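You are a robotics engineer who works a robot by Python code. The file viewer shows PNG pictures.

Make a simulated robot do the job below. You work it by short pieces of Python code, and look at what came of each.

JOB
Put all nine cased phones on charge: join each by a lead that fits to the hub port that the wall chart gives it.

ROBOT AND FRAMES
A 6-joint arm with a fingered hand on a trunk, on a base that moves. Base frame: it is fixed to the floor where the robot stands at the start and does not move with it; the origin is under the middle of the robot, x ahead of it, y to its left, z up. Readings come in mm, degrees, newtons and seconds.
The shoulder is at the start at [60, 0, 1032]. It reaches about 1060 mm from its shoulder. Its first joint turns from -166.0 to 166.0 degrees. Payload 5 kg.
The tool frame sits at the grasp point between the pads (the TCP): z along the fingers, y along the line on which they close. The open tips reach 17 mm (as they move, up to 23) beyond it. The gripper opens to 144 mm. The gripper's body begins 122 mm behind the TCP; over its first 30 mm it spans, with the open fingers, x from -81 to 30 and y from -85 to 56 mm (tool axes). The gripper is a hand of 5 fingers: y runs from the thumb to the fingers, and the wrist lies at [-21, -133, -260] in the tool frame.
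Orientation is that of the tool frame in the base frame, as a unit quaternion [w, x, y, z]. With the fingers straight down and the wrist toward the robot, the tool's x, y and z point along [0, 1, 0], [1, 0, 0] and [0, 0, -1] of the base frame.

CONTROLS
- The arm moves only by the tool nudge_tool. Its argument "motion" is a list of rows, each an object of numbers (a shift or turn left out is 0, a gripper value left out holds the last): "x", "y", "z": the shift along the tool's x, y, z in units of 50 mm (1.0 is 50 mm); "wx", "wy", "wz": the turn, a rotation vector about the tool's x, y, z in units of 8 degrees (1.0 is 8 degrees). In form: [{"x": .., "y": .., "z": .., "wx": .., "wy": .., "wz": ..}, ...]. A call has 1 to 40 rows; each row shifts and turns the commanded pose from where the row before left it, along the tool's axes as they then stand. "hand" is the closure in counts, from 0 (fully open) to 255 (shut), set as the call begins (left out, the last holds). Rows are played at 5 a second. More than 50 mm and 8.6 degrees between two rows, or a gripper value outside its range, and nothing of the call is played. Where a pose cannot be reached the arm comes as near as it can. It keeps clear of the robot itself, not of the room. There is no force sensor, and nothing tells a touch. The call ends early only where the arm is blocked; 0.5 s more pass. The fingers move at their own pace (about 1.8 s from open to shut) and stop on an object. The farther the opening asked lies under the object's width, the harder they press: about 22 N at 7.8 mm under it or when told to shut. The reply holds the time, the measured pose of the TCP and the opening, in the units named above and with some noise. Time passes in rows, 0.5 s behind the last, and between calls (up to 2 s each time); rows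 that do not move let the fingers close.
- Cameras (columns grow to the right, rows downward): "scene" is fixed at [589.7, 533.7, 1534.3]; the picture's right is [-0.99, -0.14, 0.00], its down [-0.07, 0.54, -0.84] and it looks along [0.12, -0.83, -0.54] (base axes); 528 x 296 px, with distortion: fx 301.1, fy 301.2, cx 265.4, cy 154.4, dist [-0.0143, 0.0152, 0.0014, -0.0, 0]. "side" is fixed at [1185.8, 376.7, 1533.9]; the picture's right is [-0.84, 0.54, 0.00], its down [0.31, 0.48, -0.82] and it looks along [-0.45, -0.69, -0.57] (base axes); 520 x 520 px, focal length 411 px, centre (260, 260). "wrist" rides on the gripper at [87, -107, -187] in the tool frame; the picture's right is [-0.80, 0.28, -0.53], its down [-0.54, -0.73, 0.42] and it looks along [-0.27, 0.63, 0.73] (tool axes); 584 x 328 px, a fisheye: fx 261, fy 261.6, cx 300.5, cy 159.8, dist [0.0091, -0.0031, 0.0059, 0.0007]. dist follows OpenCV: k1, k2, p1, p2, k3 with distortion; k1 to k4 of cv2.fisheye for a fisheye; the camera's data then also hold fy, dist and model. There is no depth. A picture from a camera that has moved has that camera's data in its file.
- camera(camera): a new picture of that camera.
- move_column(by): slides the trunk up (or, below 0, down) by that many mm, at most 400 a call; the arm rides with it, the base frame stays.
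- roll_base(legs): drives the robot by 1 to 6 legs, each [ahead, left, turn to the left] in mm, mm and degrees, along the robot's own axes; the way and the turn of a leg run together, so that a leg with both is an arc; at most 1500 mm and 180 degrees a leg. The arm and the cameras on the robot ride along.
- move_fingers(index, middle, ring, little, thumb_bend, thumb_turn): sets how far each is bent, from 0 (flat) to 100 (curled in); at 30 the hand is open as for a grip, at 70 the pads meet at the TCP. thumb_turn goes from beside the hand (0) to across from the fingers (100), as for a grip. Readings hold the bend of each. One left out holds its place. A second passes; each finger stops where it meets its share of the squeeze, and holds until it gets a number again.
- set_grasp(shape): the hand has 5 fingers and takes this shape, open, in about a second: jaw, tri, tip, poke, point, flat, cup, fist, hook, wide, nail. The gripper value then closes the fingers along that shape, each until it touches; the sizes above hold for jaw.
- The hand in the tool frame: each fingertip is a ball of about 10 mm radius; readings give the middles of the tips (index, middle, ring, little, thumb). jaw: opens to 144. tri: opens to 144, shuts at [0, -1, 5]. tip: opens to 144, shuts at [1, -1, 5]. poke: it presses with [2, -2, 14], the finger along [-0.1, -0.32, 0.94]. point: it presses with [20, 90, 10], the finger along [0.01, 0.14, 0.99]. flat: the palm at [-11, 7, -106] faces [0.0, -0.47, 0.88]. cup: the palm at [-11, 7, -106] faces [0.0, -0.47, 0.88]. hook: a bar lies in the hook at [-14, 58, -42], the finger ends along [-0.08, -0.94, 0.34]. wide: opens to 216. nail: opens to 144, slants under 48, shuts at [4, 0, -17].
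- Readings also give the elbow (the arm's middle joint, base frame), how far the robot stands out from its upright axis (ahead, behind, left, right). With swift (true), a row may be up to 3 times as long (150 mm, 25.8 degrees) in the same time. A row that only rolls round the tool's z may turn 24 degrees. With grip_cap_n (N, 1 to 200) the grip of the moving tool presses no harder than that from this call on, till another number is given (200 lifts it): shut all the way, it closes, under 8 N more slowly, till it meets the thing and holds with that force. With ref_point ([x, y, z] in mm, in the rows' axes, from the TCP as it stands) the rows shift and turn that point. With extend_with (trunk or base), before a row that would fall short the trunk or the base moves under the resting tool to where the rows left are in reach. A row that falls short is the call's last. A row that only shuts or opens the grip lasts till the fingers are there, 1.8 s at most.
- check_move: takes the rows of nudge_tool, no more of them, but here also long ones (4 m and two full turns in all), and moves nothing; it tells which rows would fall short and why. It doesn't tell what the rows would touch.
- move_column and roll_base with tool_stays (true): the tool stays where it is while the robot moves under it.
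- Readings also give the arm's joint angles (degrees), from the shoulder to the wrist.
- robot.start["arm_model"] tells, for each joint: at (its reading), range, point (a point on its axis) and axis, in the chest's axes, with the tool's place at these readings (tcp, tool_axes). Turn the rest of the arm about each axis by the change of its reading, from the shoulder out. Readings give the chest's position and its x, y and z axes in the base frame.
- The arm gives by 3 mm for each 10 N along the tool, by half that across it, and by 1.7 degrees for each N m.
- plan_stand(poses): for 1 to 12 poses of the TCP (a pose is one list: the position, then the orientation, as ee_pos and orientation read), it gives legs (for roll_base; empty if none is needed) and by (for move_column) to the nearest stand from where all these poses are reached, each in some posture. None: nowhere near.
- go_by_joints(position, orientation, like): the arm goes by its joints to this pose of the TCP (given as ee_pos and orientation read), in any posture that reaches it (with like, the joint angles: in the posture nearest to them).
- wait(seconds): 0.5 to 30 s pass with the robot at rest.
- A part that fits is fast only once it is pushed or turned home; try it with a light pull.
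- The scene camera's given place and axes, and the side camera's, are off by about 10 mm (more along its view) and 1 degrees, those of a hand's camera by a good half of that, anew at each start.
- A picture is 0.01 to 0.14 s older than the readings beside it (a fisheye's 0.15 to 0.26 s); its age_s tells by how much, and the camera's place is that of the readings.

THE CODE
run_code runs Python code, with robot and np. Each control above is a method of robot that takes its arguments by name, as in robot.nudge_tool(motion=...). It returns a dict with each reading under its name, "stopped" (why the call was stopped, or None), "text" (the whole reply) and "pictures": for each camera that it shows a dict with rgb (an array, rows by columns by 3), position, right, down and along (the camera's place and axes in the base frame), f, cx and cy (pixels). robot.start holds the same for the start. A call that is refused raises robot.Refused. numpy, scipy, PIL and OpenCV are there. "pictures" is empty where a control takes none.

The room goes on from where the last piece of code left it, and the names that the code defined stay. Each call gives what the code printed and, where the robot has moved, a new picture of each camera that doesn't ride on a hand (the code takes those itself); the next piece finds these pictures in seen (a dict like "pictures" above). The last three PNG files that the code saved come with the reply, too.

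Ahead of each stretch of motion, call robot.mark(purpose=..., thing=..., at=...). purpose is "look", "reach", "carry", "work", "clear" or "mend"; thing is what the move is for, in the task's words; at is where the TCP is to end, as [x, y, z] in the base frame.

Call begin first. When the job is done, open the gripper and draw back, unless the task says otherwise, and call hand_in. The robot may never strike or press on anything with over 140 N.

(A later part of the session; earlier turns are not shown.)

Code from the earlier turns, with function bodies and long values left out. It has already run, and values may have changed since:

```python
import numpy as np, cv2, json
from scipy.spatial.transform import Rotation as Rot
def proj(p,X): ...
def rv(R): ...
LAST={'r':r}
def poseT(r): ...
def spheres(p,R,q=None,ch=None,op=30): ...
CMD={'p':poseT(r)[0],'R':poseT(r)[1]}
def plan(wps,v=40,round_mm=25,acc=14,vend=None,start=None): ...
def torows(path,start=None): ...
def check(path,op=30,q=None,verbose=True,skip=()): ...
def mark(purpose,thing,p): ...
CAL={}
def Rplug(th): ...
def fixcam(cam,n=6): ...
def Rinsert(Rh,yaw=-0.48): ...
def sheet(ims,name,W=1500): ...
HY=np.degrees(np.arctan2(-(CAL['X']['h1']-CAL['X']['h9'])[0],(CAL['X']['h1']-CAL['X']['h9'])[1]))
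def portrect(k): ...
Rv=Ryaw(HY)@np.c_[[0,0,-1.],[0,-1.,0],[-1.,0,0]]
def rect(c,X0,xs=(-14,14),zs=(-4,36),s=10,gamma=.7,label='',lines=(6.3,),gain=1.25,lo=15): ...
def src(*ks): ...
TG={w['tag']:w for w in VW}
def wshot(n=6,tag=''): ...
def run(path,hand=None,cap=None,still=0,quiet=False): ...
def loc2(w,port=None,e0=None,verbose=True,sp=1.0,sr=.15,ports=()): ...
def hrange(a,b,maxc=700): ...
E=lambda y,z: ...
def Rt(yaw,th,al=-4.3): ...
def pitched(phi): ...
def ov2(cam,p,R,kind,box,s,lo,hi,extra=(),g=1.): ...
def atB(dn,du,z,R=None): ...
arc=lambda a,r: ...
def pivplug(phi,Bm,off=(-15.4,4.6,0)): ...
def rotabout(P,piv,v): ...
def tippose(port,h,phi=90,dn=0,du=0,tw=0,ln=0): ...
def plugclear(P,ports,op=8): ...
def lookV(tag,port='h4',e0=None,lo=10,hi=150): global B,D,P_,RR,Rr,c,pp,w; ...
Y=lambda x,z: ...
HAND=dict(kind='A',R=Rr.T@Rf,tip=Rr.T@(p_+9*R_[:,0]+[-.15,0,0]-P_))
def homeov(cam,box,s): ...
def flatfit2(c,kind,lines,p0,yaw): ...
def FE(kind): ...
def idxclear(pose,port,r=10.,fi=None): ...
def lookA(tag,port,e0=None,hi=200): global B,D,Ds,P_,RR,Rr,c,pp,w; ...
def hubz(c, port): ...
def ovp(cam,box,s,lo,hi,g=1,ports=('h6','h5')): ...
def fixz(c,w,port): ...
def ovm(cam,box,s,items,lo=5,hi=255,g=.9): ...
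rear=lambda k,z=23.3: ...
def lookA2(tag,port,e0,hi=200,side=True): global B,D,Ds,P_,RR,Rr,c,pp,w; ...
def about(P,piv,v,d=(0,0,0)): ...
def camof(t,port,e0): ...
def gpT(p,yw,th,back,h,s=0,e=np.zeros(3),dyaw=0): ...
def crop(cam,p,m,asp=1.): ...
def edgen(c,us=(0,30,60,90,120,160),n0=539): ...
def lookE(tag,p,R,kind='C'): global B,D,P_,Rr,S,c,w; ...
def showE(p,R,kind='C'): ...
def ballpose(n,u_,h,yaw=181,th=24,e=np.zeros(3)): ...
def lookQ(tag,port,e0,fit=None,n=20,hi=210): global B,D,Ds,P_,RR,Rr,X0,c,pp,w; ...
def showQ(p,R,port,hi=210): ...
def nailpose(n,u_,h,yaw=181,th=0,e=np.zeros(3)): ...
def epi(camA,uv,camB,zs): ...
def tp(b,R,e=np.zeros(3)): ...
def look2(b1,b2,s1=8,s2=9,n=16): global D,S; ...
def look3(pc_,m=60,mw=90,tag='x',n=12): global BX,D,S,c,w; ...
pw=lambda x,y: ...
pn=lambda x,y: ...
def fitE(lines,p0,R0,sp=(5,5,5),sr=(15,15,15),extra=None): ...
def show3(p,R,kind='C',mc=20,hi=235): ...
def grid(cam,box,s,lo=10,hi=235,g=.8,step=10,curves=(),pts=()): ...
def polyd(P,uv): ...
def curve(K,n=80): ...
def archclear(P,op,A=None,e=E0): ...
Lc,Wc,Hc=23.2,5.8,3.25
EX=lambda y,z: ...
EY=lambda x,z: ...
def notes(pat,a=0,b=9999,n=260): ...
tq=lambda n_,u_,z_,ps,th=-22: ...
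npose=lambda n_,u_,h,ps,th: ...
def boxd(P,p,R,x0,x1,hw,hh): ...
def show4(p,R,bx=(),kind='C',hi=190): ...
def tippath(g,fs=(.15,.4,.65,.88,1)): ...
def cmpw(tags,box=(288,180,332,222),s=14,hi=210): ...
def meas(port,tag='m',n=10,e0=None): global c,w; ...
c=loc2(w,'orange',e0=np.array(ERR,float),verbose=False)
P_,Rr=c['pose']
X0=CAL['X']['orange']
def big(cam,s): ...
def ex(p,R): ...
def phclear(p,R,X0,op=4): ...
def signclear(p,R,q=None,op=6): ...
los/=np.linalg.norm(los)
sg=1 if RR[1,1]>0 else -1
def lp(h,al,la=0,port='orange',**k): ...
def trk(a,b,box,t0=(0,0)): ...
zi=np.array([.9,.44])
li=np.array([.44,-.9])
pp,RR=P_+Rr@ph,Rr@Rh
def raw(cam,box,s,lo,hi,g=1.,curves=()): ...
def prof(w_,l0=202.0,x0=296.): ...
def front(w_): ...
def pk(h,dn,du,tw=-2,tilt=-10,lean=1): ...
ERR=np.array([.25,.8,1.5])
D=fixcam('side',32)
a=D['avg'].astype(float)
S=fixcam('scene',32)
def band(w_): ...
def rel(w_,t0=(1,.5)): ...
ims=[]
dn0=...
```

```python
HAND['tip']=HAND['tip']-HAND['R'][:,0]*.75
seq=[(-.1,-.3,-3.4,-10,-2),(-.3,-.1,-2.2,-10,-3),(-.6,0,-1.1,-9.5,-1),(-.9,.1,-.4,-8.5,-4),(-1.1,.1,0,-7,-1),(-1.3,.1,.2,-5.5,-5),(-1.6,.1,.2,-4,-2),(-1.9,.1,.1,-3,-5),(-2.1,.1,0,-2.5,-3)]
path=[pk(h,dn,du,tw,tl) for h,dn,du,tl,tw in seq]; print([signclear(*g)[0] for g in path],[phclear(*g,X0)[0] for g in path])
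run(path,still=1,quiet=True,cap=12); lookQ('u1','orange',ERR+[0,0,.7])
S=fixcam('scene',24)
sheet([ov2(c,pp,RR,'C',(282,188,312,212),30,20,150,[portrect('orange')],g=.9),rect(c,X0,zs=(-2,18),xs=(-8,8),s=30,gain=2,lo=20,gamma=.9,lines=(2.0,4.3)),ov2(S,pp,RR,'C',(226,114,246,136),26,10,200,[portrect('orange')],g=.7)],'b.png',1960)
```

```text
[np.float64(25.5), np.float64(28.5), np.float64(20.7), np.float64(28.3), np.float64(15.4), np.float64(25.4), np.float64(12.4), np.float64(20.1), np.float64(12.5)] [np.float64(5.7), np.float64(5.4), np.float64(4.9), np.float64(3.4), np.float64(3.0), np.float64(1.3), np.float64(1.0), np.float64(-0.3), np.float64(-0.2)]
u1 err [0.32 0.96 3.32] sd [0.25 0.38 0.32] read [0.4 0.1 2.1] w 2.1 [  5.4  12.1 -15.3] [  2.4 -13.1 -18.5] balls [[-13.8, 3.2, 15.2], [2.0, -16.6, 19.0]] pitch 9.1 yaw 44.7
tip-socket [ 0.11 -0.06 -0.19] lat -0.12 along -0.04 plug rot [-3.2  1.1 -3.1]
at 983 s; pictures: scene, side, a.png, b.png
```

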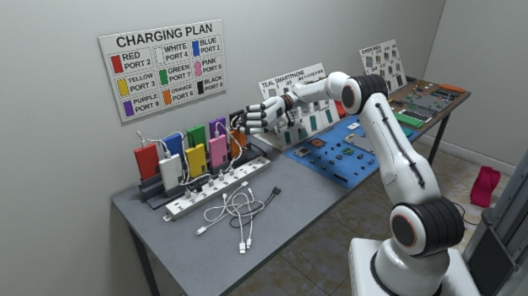

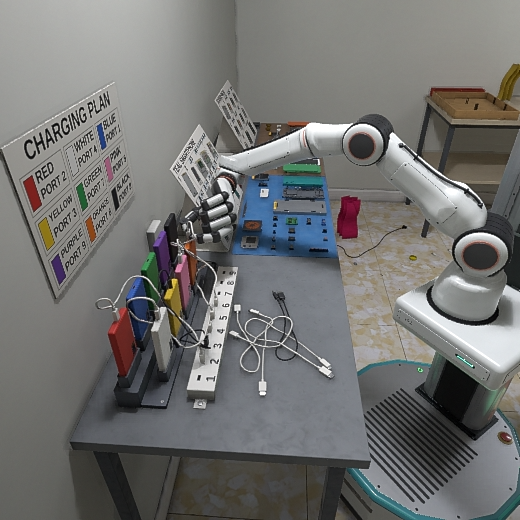

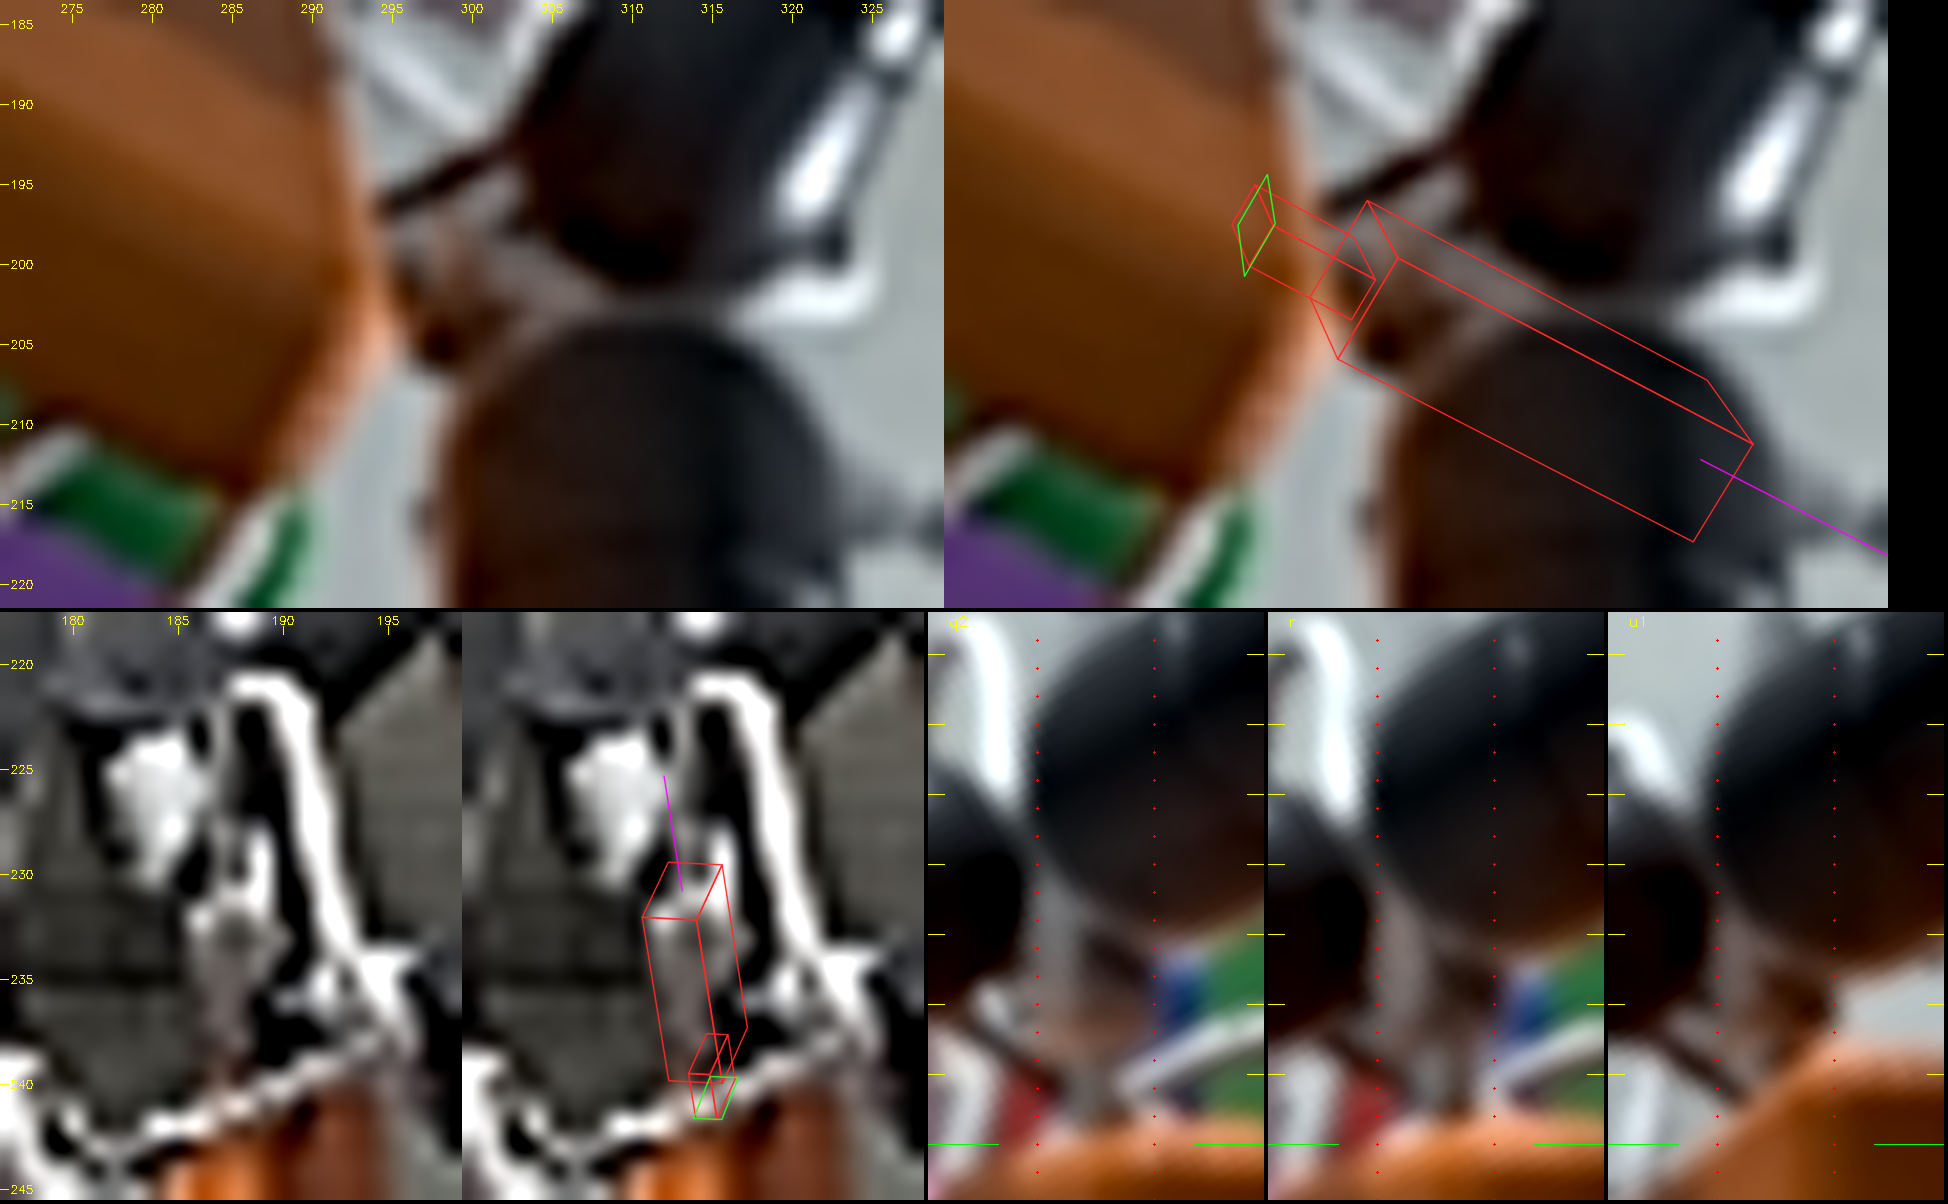

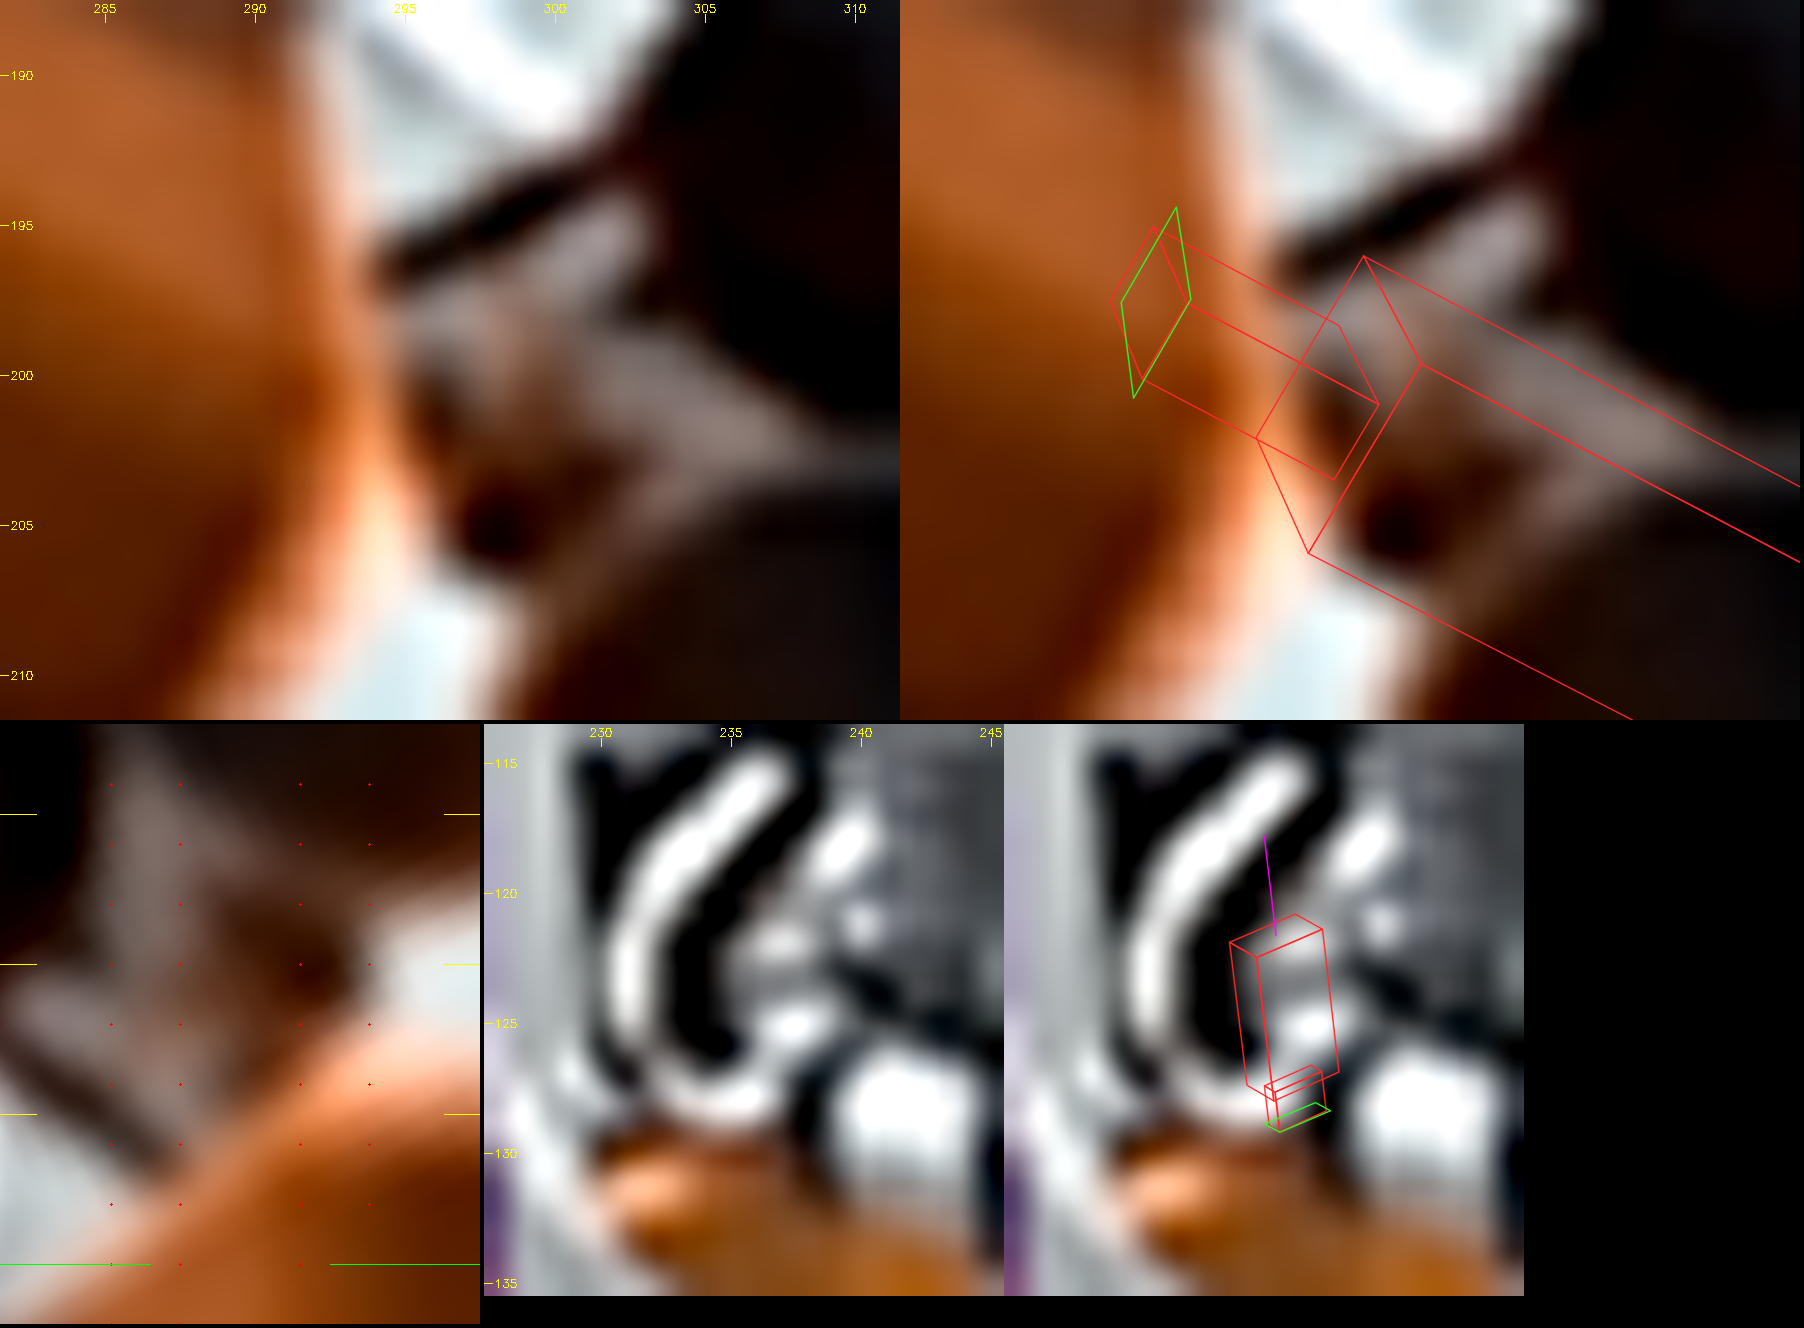

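```python
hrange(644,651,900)
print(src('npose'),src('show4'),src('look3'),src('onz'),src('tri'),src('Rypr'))
D=fixcam('side',16); S=fixcam('scene',16)
sheet([grid(D,(150,200,345,410),6,step=20),grid(S,(190,100,320,260),6,step=20)],'a.png',1960)
```

```text
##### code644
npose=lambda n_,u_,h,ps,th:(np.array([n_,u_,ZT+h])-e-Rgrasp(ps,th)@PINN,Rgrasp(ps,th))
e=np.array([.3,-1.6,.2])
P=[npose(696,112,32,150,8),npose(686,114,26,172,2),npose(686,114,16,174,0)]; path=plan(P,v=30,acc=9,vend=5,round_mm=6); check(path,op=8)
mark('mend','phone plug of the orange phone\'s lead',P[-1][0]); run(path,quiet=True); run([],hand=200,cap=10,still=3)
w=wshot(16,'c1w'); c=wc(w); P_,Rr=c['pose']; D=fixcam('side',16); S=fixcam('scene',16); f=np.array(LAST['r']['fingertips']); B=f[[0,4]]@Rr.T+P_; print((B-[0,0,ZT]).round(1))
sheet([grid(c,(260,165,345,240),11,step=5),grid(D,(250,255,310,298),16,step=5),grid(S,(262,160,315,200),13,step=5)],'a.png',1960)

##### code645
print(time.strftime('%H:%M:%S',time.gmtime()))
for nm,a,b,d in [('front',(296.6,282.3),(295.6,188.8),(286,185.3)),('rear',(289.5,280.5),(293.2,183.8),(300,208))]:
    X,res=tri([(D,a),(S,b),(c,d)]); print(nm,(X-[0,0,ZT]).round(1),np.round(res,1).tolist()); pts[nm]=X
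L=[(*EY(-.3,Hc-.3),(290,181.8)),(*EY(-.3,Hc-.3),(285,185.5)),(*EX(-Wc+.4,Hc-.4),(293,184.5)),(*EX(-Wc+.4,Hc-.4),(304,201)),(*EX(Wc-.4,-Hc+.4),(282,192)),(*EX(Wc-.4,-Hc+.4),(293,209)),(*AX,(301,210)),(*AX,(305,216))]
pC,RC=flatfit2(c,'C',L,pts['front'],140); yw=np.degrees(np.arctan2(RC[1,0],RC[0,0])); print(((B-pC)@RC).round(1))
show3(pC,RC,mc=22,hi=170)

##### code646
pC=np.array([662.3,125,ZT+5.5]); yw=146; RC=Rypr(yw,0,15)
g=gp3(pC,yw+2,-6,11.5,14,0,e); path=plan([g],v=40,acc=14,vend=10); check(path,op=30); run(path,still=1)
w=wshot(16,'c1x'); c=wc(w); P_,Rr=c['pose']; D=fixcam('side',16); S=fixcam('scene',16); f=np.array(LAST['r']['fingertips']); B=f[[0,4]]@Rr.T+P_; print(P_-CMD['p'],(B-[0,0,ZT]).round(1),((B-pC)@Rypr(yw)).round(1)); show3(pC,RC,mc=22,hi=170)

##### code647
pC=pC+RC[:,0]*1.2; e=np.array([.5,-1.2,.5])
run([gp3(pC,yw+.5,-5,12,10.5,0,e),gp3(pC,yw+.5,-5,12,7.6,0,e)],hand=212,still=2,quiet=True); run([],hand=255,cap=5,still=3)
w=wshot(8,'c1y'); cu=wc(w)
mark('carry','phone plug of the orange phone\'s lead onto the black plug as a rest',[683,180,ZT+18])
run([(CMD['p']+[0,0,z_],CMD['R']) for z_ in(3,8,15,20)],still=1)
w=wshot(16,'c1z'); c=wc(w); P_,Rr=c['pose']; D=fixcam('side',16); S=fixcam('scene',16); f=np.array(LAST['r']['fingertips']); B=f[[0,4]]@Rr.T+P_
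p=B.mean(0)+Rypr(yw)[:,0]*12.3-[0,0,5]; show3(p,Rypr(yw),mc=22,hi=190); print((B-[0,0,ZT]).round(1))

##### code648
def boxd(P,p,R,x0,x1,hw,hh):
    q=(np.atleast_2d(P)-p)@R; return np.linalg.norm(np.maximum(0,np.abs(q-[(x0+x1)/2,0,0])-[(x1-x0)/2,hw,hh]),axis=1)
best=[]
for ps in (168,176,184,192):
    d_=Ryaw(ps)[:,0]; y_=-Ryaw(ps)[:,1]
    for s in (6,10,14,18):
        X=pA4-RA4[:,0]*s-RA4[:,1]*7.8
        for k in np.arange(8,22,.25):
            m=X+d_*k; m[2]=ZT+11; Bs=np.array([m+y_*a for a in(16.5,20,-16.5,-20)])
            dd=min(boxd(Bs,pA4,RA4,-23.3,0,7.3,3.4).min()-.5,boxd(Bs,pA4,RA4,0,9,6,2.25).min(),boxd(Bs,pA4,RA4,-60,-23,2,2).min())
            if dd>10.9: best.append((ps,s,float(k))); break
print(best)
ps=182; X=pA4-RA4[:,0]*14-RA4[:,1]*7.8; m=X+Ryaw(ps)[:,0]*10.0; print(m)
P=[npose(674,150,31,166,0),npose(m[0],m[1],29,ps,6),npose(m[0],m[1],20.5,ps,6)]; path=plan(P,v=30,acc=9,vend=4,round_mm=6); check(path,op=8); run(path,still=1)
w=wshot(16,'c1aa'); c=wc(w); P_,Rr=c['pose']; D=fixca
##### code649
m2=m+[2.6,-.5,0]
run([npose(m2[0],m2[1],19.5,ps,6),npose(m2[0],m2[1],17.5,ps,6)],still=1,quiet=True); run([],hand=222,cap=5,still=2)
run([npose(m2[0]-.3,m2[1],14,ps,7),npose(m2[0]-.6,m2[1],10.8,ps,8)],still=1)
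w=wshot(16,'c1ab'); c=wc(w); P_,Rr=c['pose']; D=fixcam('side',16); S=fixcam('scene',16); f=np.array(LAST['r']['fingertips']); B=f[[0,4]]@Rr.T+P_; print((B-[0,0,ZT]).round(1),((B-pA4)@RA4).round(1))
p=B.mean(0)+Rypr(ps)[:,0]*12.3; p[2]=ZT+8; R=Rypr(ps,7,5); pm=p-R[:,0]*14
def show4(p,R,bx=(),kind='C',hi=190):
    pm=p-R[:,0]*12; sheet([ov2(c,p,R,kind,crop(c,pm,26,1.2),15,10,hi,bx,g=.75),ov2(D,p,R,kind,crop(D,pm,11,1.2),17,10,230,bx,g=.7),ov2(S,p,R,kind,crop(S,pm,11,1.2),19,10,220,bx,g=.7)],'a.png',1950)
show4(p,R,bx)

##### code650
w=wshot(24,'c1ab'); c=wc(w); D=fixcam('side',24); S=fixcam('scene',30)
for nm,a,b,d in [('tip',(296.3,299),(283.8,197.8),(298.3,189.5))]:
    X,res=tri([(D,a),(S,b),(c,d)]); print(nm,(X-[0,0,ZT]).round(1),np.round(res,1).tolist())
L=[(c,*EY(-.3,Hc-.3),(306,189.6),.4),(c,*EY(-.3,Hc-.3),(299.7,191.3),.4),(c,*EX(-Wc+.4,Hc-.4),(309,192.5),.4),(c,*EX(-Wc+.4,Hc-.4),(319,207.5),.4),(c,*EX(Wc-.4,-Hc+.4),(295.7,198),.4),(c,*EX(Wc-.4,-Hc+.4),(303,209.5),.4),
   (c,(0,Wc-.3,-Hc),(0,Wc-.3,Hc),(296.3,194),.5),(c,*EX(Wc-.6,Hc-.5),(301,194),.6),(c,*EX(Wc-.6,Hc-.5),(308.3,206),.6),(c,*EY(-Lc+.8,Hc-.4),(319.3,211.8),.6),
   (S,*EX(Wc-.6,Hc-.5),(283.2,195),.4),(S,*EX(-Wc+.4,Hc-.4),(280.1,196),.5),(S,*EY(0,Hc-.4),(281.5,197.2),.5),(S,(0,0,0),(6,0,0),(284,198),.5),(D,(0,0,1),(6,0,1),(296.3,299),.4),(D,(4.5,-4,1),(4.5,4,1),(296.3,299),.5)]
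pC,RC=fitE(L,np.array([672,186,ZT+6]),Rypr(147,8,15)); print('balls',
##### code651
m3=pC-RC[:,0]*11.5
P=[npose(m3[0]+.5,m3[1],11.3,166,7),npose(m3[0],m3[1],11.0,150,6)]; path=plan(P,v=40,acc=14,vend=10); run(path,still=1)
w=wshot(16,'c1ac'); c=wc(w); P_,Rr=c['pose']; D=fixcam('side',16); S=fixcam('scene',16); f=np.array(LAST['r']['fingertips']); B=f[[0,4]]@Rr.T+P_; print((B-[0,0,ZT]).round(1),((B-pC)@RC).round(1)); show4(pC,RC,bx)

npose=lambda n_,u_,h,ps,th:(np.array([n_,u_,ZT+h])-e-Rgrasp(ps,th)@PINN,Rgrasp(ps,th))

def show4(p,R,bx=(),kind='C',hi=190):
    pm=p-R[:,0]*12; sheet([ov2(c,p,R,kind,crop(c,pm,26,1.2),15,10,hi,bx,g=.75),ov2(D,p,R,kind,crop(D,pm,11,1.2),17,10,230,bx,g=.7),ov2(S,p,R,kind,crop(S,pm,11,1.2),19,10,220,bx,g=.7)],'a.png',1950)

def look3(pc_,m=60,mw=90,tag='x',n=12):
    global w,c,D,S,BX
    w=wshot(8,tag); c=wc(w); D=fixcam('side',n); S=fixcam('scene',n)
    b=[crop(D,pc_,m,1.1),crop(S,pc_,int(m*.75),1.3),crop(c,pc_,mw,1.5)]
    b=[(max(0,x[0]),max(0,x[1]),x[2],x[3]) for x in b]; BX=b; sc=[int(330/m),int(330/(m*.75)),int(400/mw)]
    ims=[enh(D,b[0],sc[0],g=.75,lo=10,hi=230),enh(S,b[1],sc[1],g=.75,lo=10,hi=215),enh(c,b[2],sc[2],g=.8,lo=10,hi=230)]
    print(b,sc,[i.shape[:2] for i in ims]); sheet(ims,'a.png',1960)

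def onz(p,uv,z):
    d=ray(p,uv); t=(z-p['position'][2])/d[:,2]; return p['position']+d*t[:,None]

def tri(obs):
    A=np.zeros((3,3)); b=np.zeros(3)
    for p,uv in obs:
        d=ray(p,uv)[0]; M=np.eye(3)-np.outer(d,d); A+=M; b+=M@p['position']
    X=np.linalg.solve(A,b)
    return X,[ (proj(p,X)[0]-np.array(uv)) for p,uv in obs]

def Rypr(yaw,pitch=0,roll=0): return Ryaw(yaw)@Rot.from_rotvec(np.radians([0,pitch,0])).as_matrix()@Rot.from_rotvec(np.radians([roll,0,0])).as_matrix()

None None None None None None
at 983 s; pictures: a.png
```

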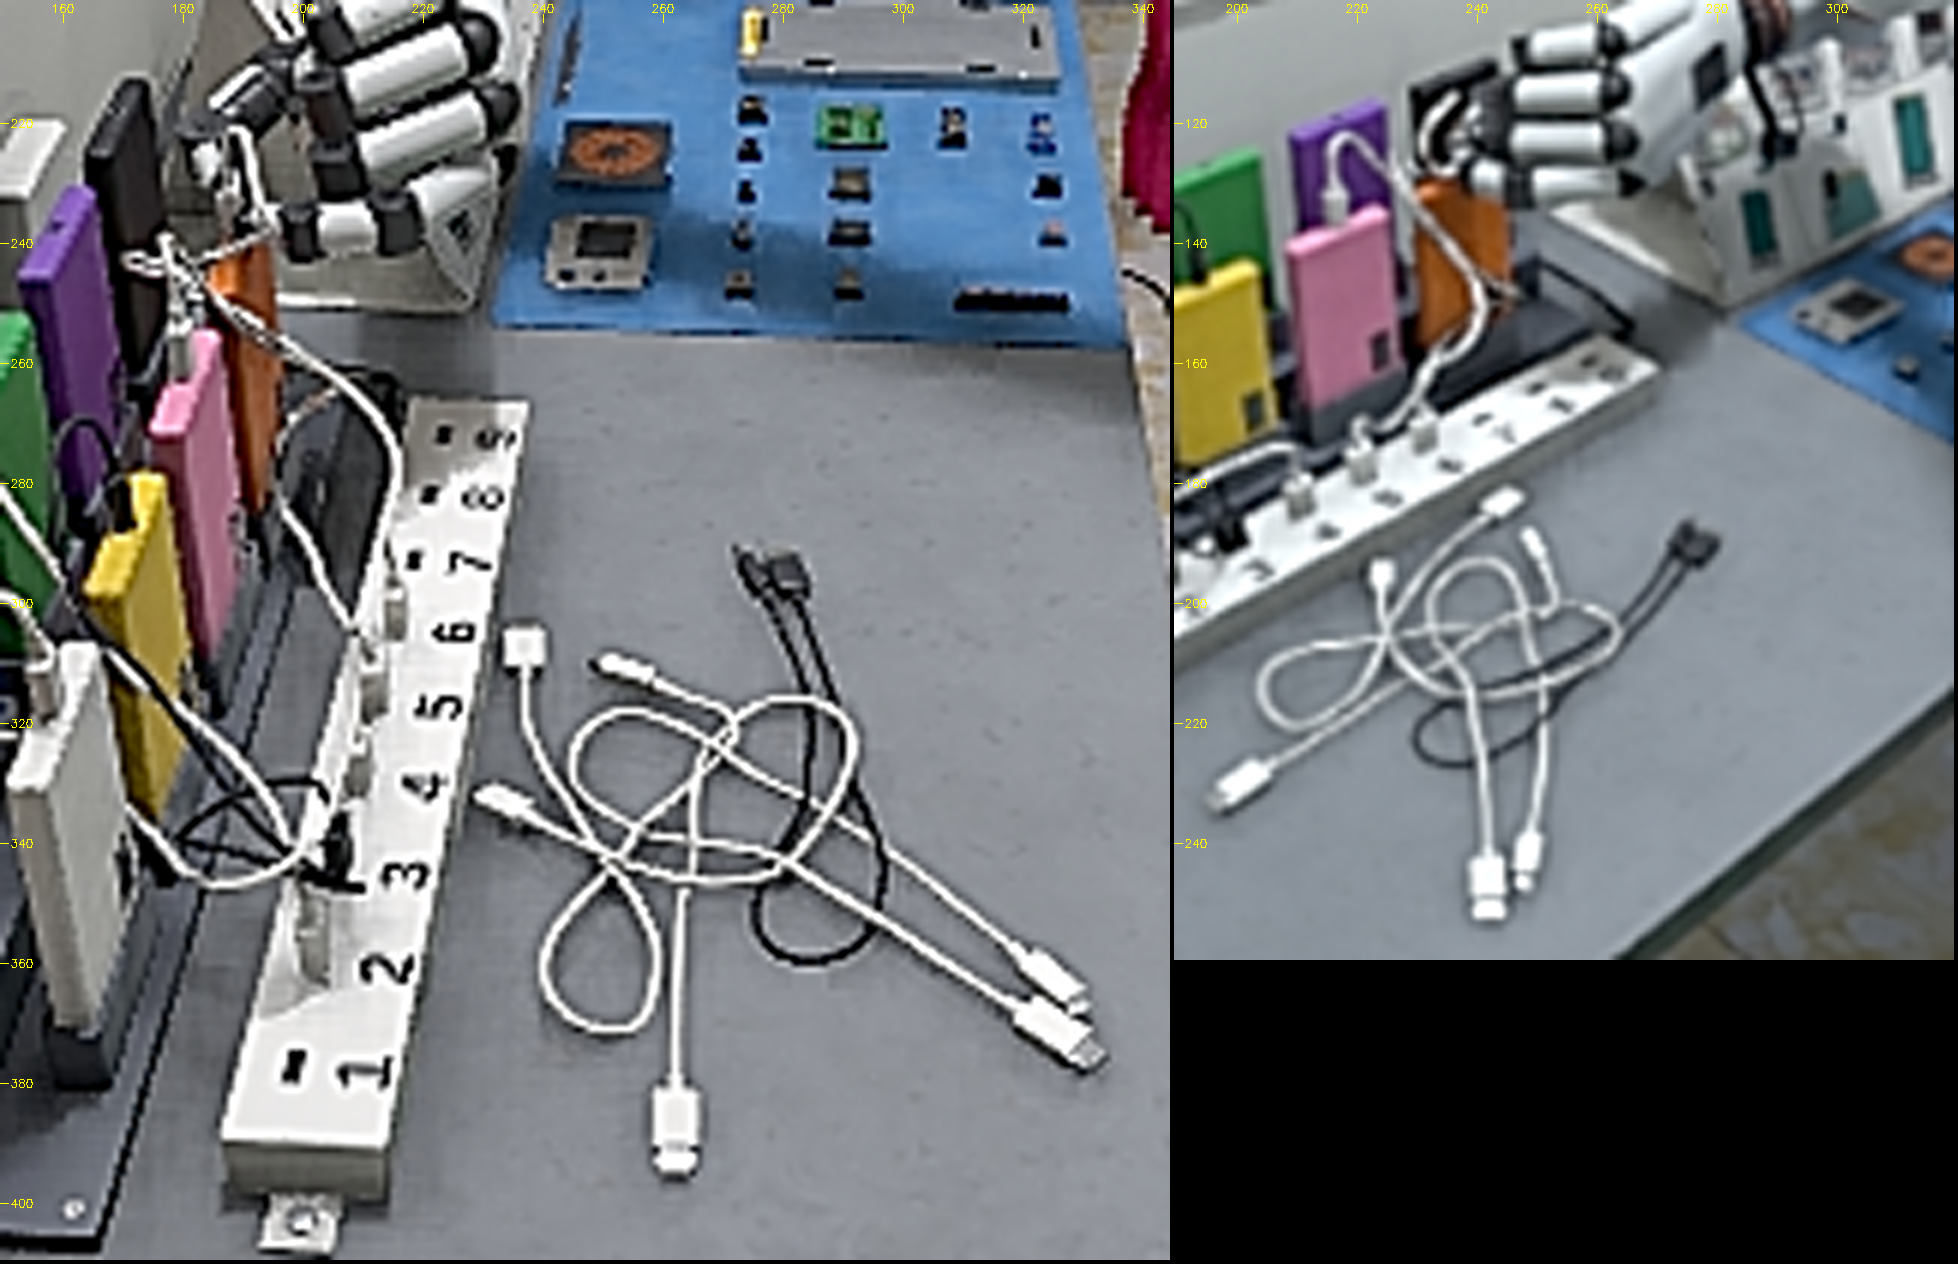

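```python
HAND['tip']=HAND['tip']-HAND['R'][:,0]*2.0
X8=CAL['X']['h8']
def tipat(X,yaw,pitch,e=np.zeros(3),roll=0):
    R=Rot.from_rotvec(np.radians([0,0,yaw])).as_matrix()@Rinsert(Rplug(pitch),0)@Rot.from_rotvec(np.radians([0,0,roll])).as_matrix(); return np.array(X,float)-e-R@HAND['tip'],R
g=tipat(X8+[0,0,9],38,27); print(g[1].round(2),'plug rot',np.degrees(rv(g[1]@HAND['R']@Rv.T)).round(1))
for yaw,pit in((38,27),(32,27),(32,23),(26,25)):
    g=tipat(X8+[0,0,-5],yaw,pit); W=spheres(*g,None,None,4); print(yaw,pit,'cam',W[76:78,:3].round(0).tolist(),signclear(*g),'plug rot',np.degrees(rv(g[1]@HAND['R']@Rv.T)).round(1),check([g],4,verbose=False)[1]['hub'],check([g],4,verbose=False)[1]['table'])
p0,R0=CMD['p'].copy(),CMD['R'].copy()
wp=[(p0+[-2,-1,12],R0),tipat(X0+[-35,0,14],40,14),tipat(X8+[5,0,60],34,24),tipat(X8+[0,0,10],32,26)]
path=plan(wp,v=24,acc=6,vend=4,round_mm=14); check(path,4); print([signclear(*g)[0] for g in path],robot.check_move(motion=torows(path))['text'][:60])
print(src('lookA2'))
```

```text
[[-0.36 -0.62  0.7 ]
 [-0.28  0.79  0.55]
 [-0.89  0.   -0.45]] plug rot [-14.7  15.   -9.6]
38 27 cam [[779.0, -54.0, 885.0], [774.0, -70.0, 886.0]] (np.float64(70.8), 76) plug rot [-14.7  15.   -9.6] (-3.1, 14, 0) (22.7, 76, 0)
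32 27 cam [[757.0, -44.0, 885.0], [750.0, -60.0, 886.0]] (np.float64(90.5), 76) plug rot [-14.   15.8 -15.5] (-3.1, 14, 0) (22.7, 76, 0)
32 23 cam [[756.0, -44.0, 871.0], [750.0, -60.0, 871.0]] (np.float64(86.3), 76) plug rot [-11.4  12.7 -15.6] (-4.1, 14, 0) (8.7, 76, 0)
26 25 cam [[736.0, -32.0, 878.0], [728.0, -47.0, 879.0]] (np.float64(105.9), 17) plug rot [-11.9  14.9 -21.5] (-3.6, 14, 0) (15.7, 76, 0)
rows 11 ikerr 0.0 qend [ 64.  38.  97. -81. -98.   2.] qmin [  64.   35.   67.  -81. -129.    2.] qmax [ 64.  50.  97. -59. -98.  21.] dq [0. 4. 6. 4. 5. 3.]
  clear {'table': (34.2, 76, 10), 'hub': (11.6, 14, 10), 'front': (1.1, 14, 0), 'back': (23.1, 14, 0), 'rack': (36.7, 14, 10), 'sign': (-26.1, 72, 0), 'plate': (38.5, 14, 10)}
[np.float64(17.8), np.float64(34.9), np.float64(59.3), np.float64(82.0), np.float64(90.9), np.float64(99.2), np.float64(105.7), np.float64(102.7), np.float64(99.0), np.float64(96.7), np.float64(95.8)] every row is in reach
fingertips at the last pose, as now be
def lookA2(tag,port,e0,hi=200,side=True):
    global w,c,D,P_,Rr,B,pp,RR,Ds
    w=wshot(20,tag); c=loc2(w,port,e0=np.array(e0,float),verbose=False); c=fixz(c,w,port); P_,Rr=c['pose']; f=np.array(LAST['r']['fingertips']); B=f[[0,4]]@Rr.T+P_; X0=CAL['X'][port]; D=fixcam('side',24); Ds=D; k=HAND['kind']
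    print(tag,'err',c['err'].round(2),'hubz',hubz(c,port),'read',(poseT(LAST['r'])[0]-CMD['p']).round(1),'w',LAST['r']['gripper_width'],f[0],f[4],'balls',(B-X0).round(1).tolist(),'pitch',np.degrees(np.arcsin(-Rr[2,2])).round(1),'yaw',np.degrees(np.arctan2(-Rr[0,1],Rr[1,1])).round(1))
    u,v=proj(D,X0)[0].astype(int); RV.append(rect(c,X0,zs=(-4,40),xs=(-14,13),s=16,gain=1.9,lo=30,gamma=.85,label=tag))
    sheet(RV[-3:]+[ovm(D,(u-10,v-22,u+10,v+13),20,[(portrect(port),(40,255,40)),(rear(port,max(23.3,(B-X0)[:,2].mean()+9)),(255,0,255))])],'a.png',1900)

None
at 983 s; pictures: scene, side
```

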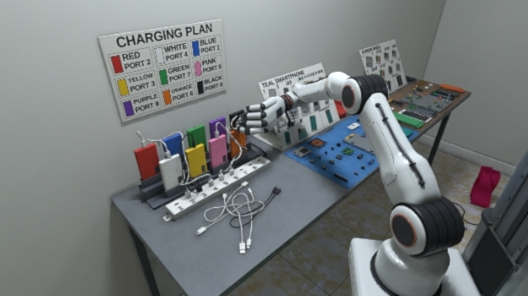

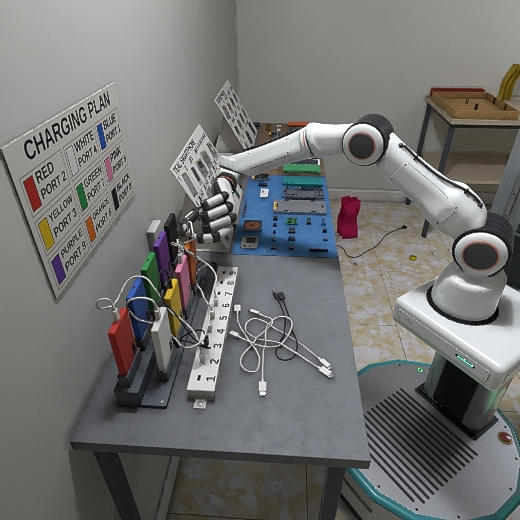

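```python
def hp(X,tw=0,lean=0,tilt=0,e=np.zeros(3)):
    R=Rot.from_rotvec(np.radians([tilt,lean,tw])).as_matrix()@Rinsert(HAND['R'],HY); return np.array(X,float)-e-R@HAND['tip'],R
for k in[(-10,0,-16),(-15,4,-14),(-15,0,-18),(-20,6,-12)]:
    g=hp(X8+[0,0,-4.5],*k); wo=check([g],4,verbose=False)[1]; print(k,signclear(*g),wo['hub'],wo['table'],spheres(*g,None,None,4)[77].round(0))
wp=[(p0+[-2,-1,12],R0),hp(X0+[-35,0,14],-8,2,-8),hp(X8+[5,0,70],-13,3,-14),hp(X8+[0,0,12],-15,4,-14)]
path=plan(wp,v=24,acc=6,vend=4,round_mm=14); _,wo,_=check(path,4); print([signclear(*g)[0] for g in path])
assert min(signclear(*g)[0] for g in path)>12 and wo['table'][0]>15
mark('mend','orange phone plug into free hub port 8 as a holder for a new grip',hp(X8,-15,4,-14)[0]); run(path,still=1,cap=9)
RV=[]; lookQ('v1','h8',np.array([.3,0,1.]))
S=fixcam('scene',24)
sheet([ov2(c,pp,RR,'C',(282,186,326,216),20,20,190,[portrect('h8')],g=.9),ov2(S,pp,RR,'C',crop(S,pp+[0,0,10],11),22,10,240,[portrect('h8')],g=.9),grid(D,(160,215,270,320),6,step=10)],'b.png',1960)
```

```text
(-10, 0, -16) (np.float64(62.6), 76) (-2.5, 0, 0) (10.9, 76, 0) [778. -72. 874.  20.]
(-15, 4, -14) (np.float64(80.3), 76) (-1.3, 0, 0) (7.4, 76, 0) [756. -63. 870.  20.]
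(-15, 0, -18) (np.float64(82.2), 76) (-3.0, 0, 0) (17.7, 76, 0) [758. -64. 881.  20.]
(-20, 6, -12) (np.float64(97.3), 76) (-1.5, 14, 0) (2.6, 76, 0) [736. -53. 865.  20.]
rows 11 ikerr 0.0 qend [ 64.  37. 100. -79. -97. -13.] qmin [  64.   33.   67.  -79. -129.  -13.] qmax [ 64.  50. 100. -59. -97.  21.] dq [0. 5. 7. 5. 6. 6.]
  clear {'table': (23.9, 76, 10), 'hub': (15.2, 0, 10), 'front': (1.1, 14, 0), 'back': (23.0, 14, 0), 'rack': (39.8, 14, 10), 'sign': (-26.0, 72, 0), 'plate': (43.8, 14, 10)}
[np.float64(17.7), np.float64(34.6), np.float64(58.5), np.float64(82.4), np.float64(90.7), np.float64(98.5), np.float64(101.4), np.float64(95.1), np.float64(90.1), np.float64(87.2), np.float64(86.3)]
t 985.6 at [872.54 166.35 897.9 ] err [ 0.49 -1.12 -0.98] rot [-0.31  0.06  0.2 ] w 1.3 tips [4.3, 11.4, -14.9] [3.1, -12.3, -18.8] q [ 64.  37. 100. -79. -97. -12.] cz 1032.6
v1 err [-0.05  0.41  0.64] sd [0.37 0.41 0.22] read [ 0.5 -1.1 -1. ] w 1.3 [  4.3  11.4 -14.9] [  3.1 -12.3 -18.8] balls [[-11.2, 8.5, 26.7], [-1.0, -12.6, 32.1]] pitch 18.2 yaw 33.9
tip-socket [-0.04  0.33 12.67] lat 0.18 along 0.28 plug rot [-14.1   4.1 -14.5]
at 986 s; pictures: scene, side, a.png, b.png
```

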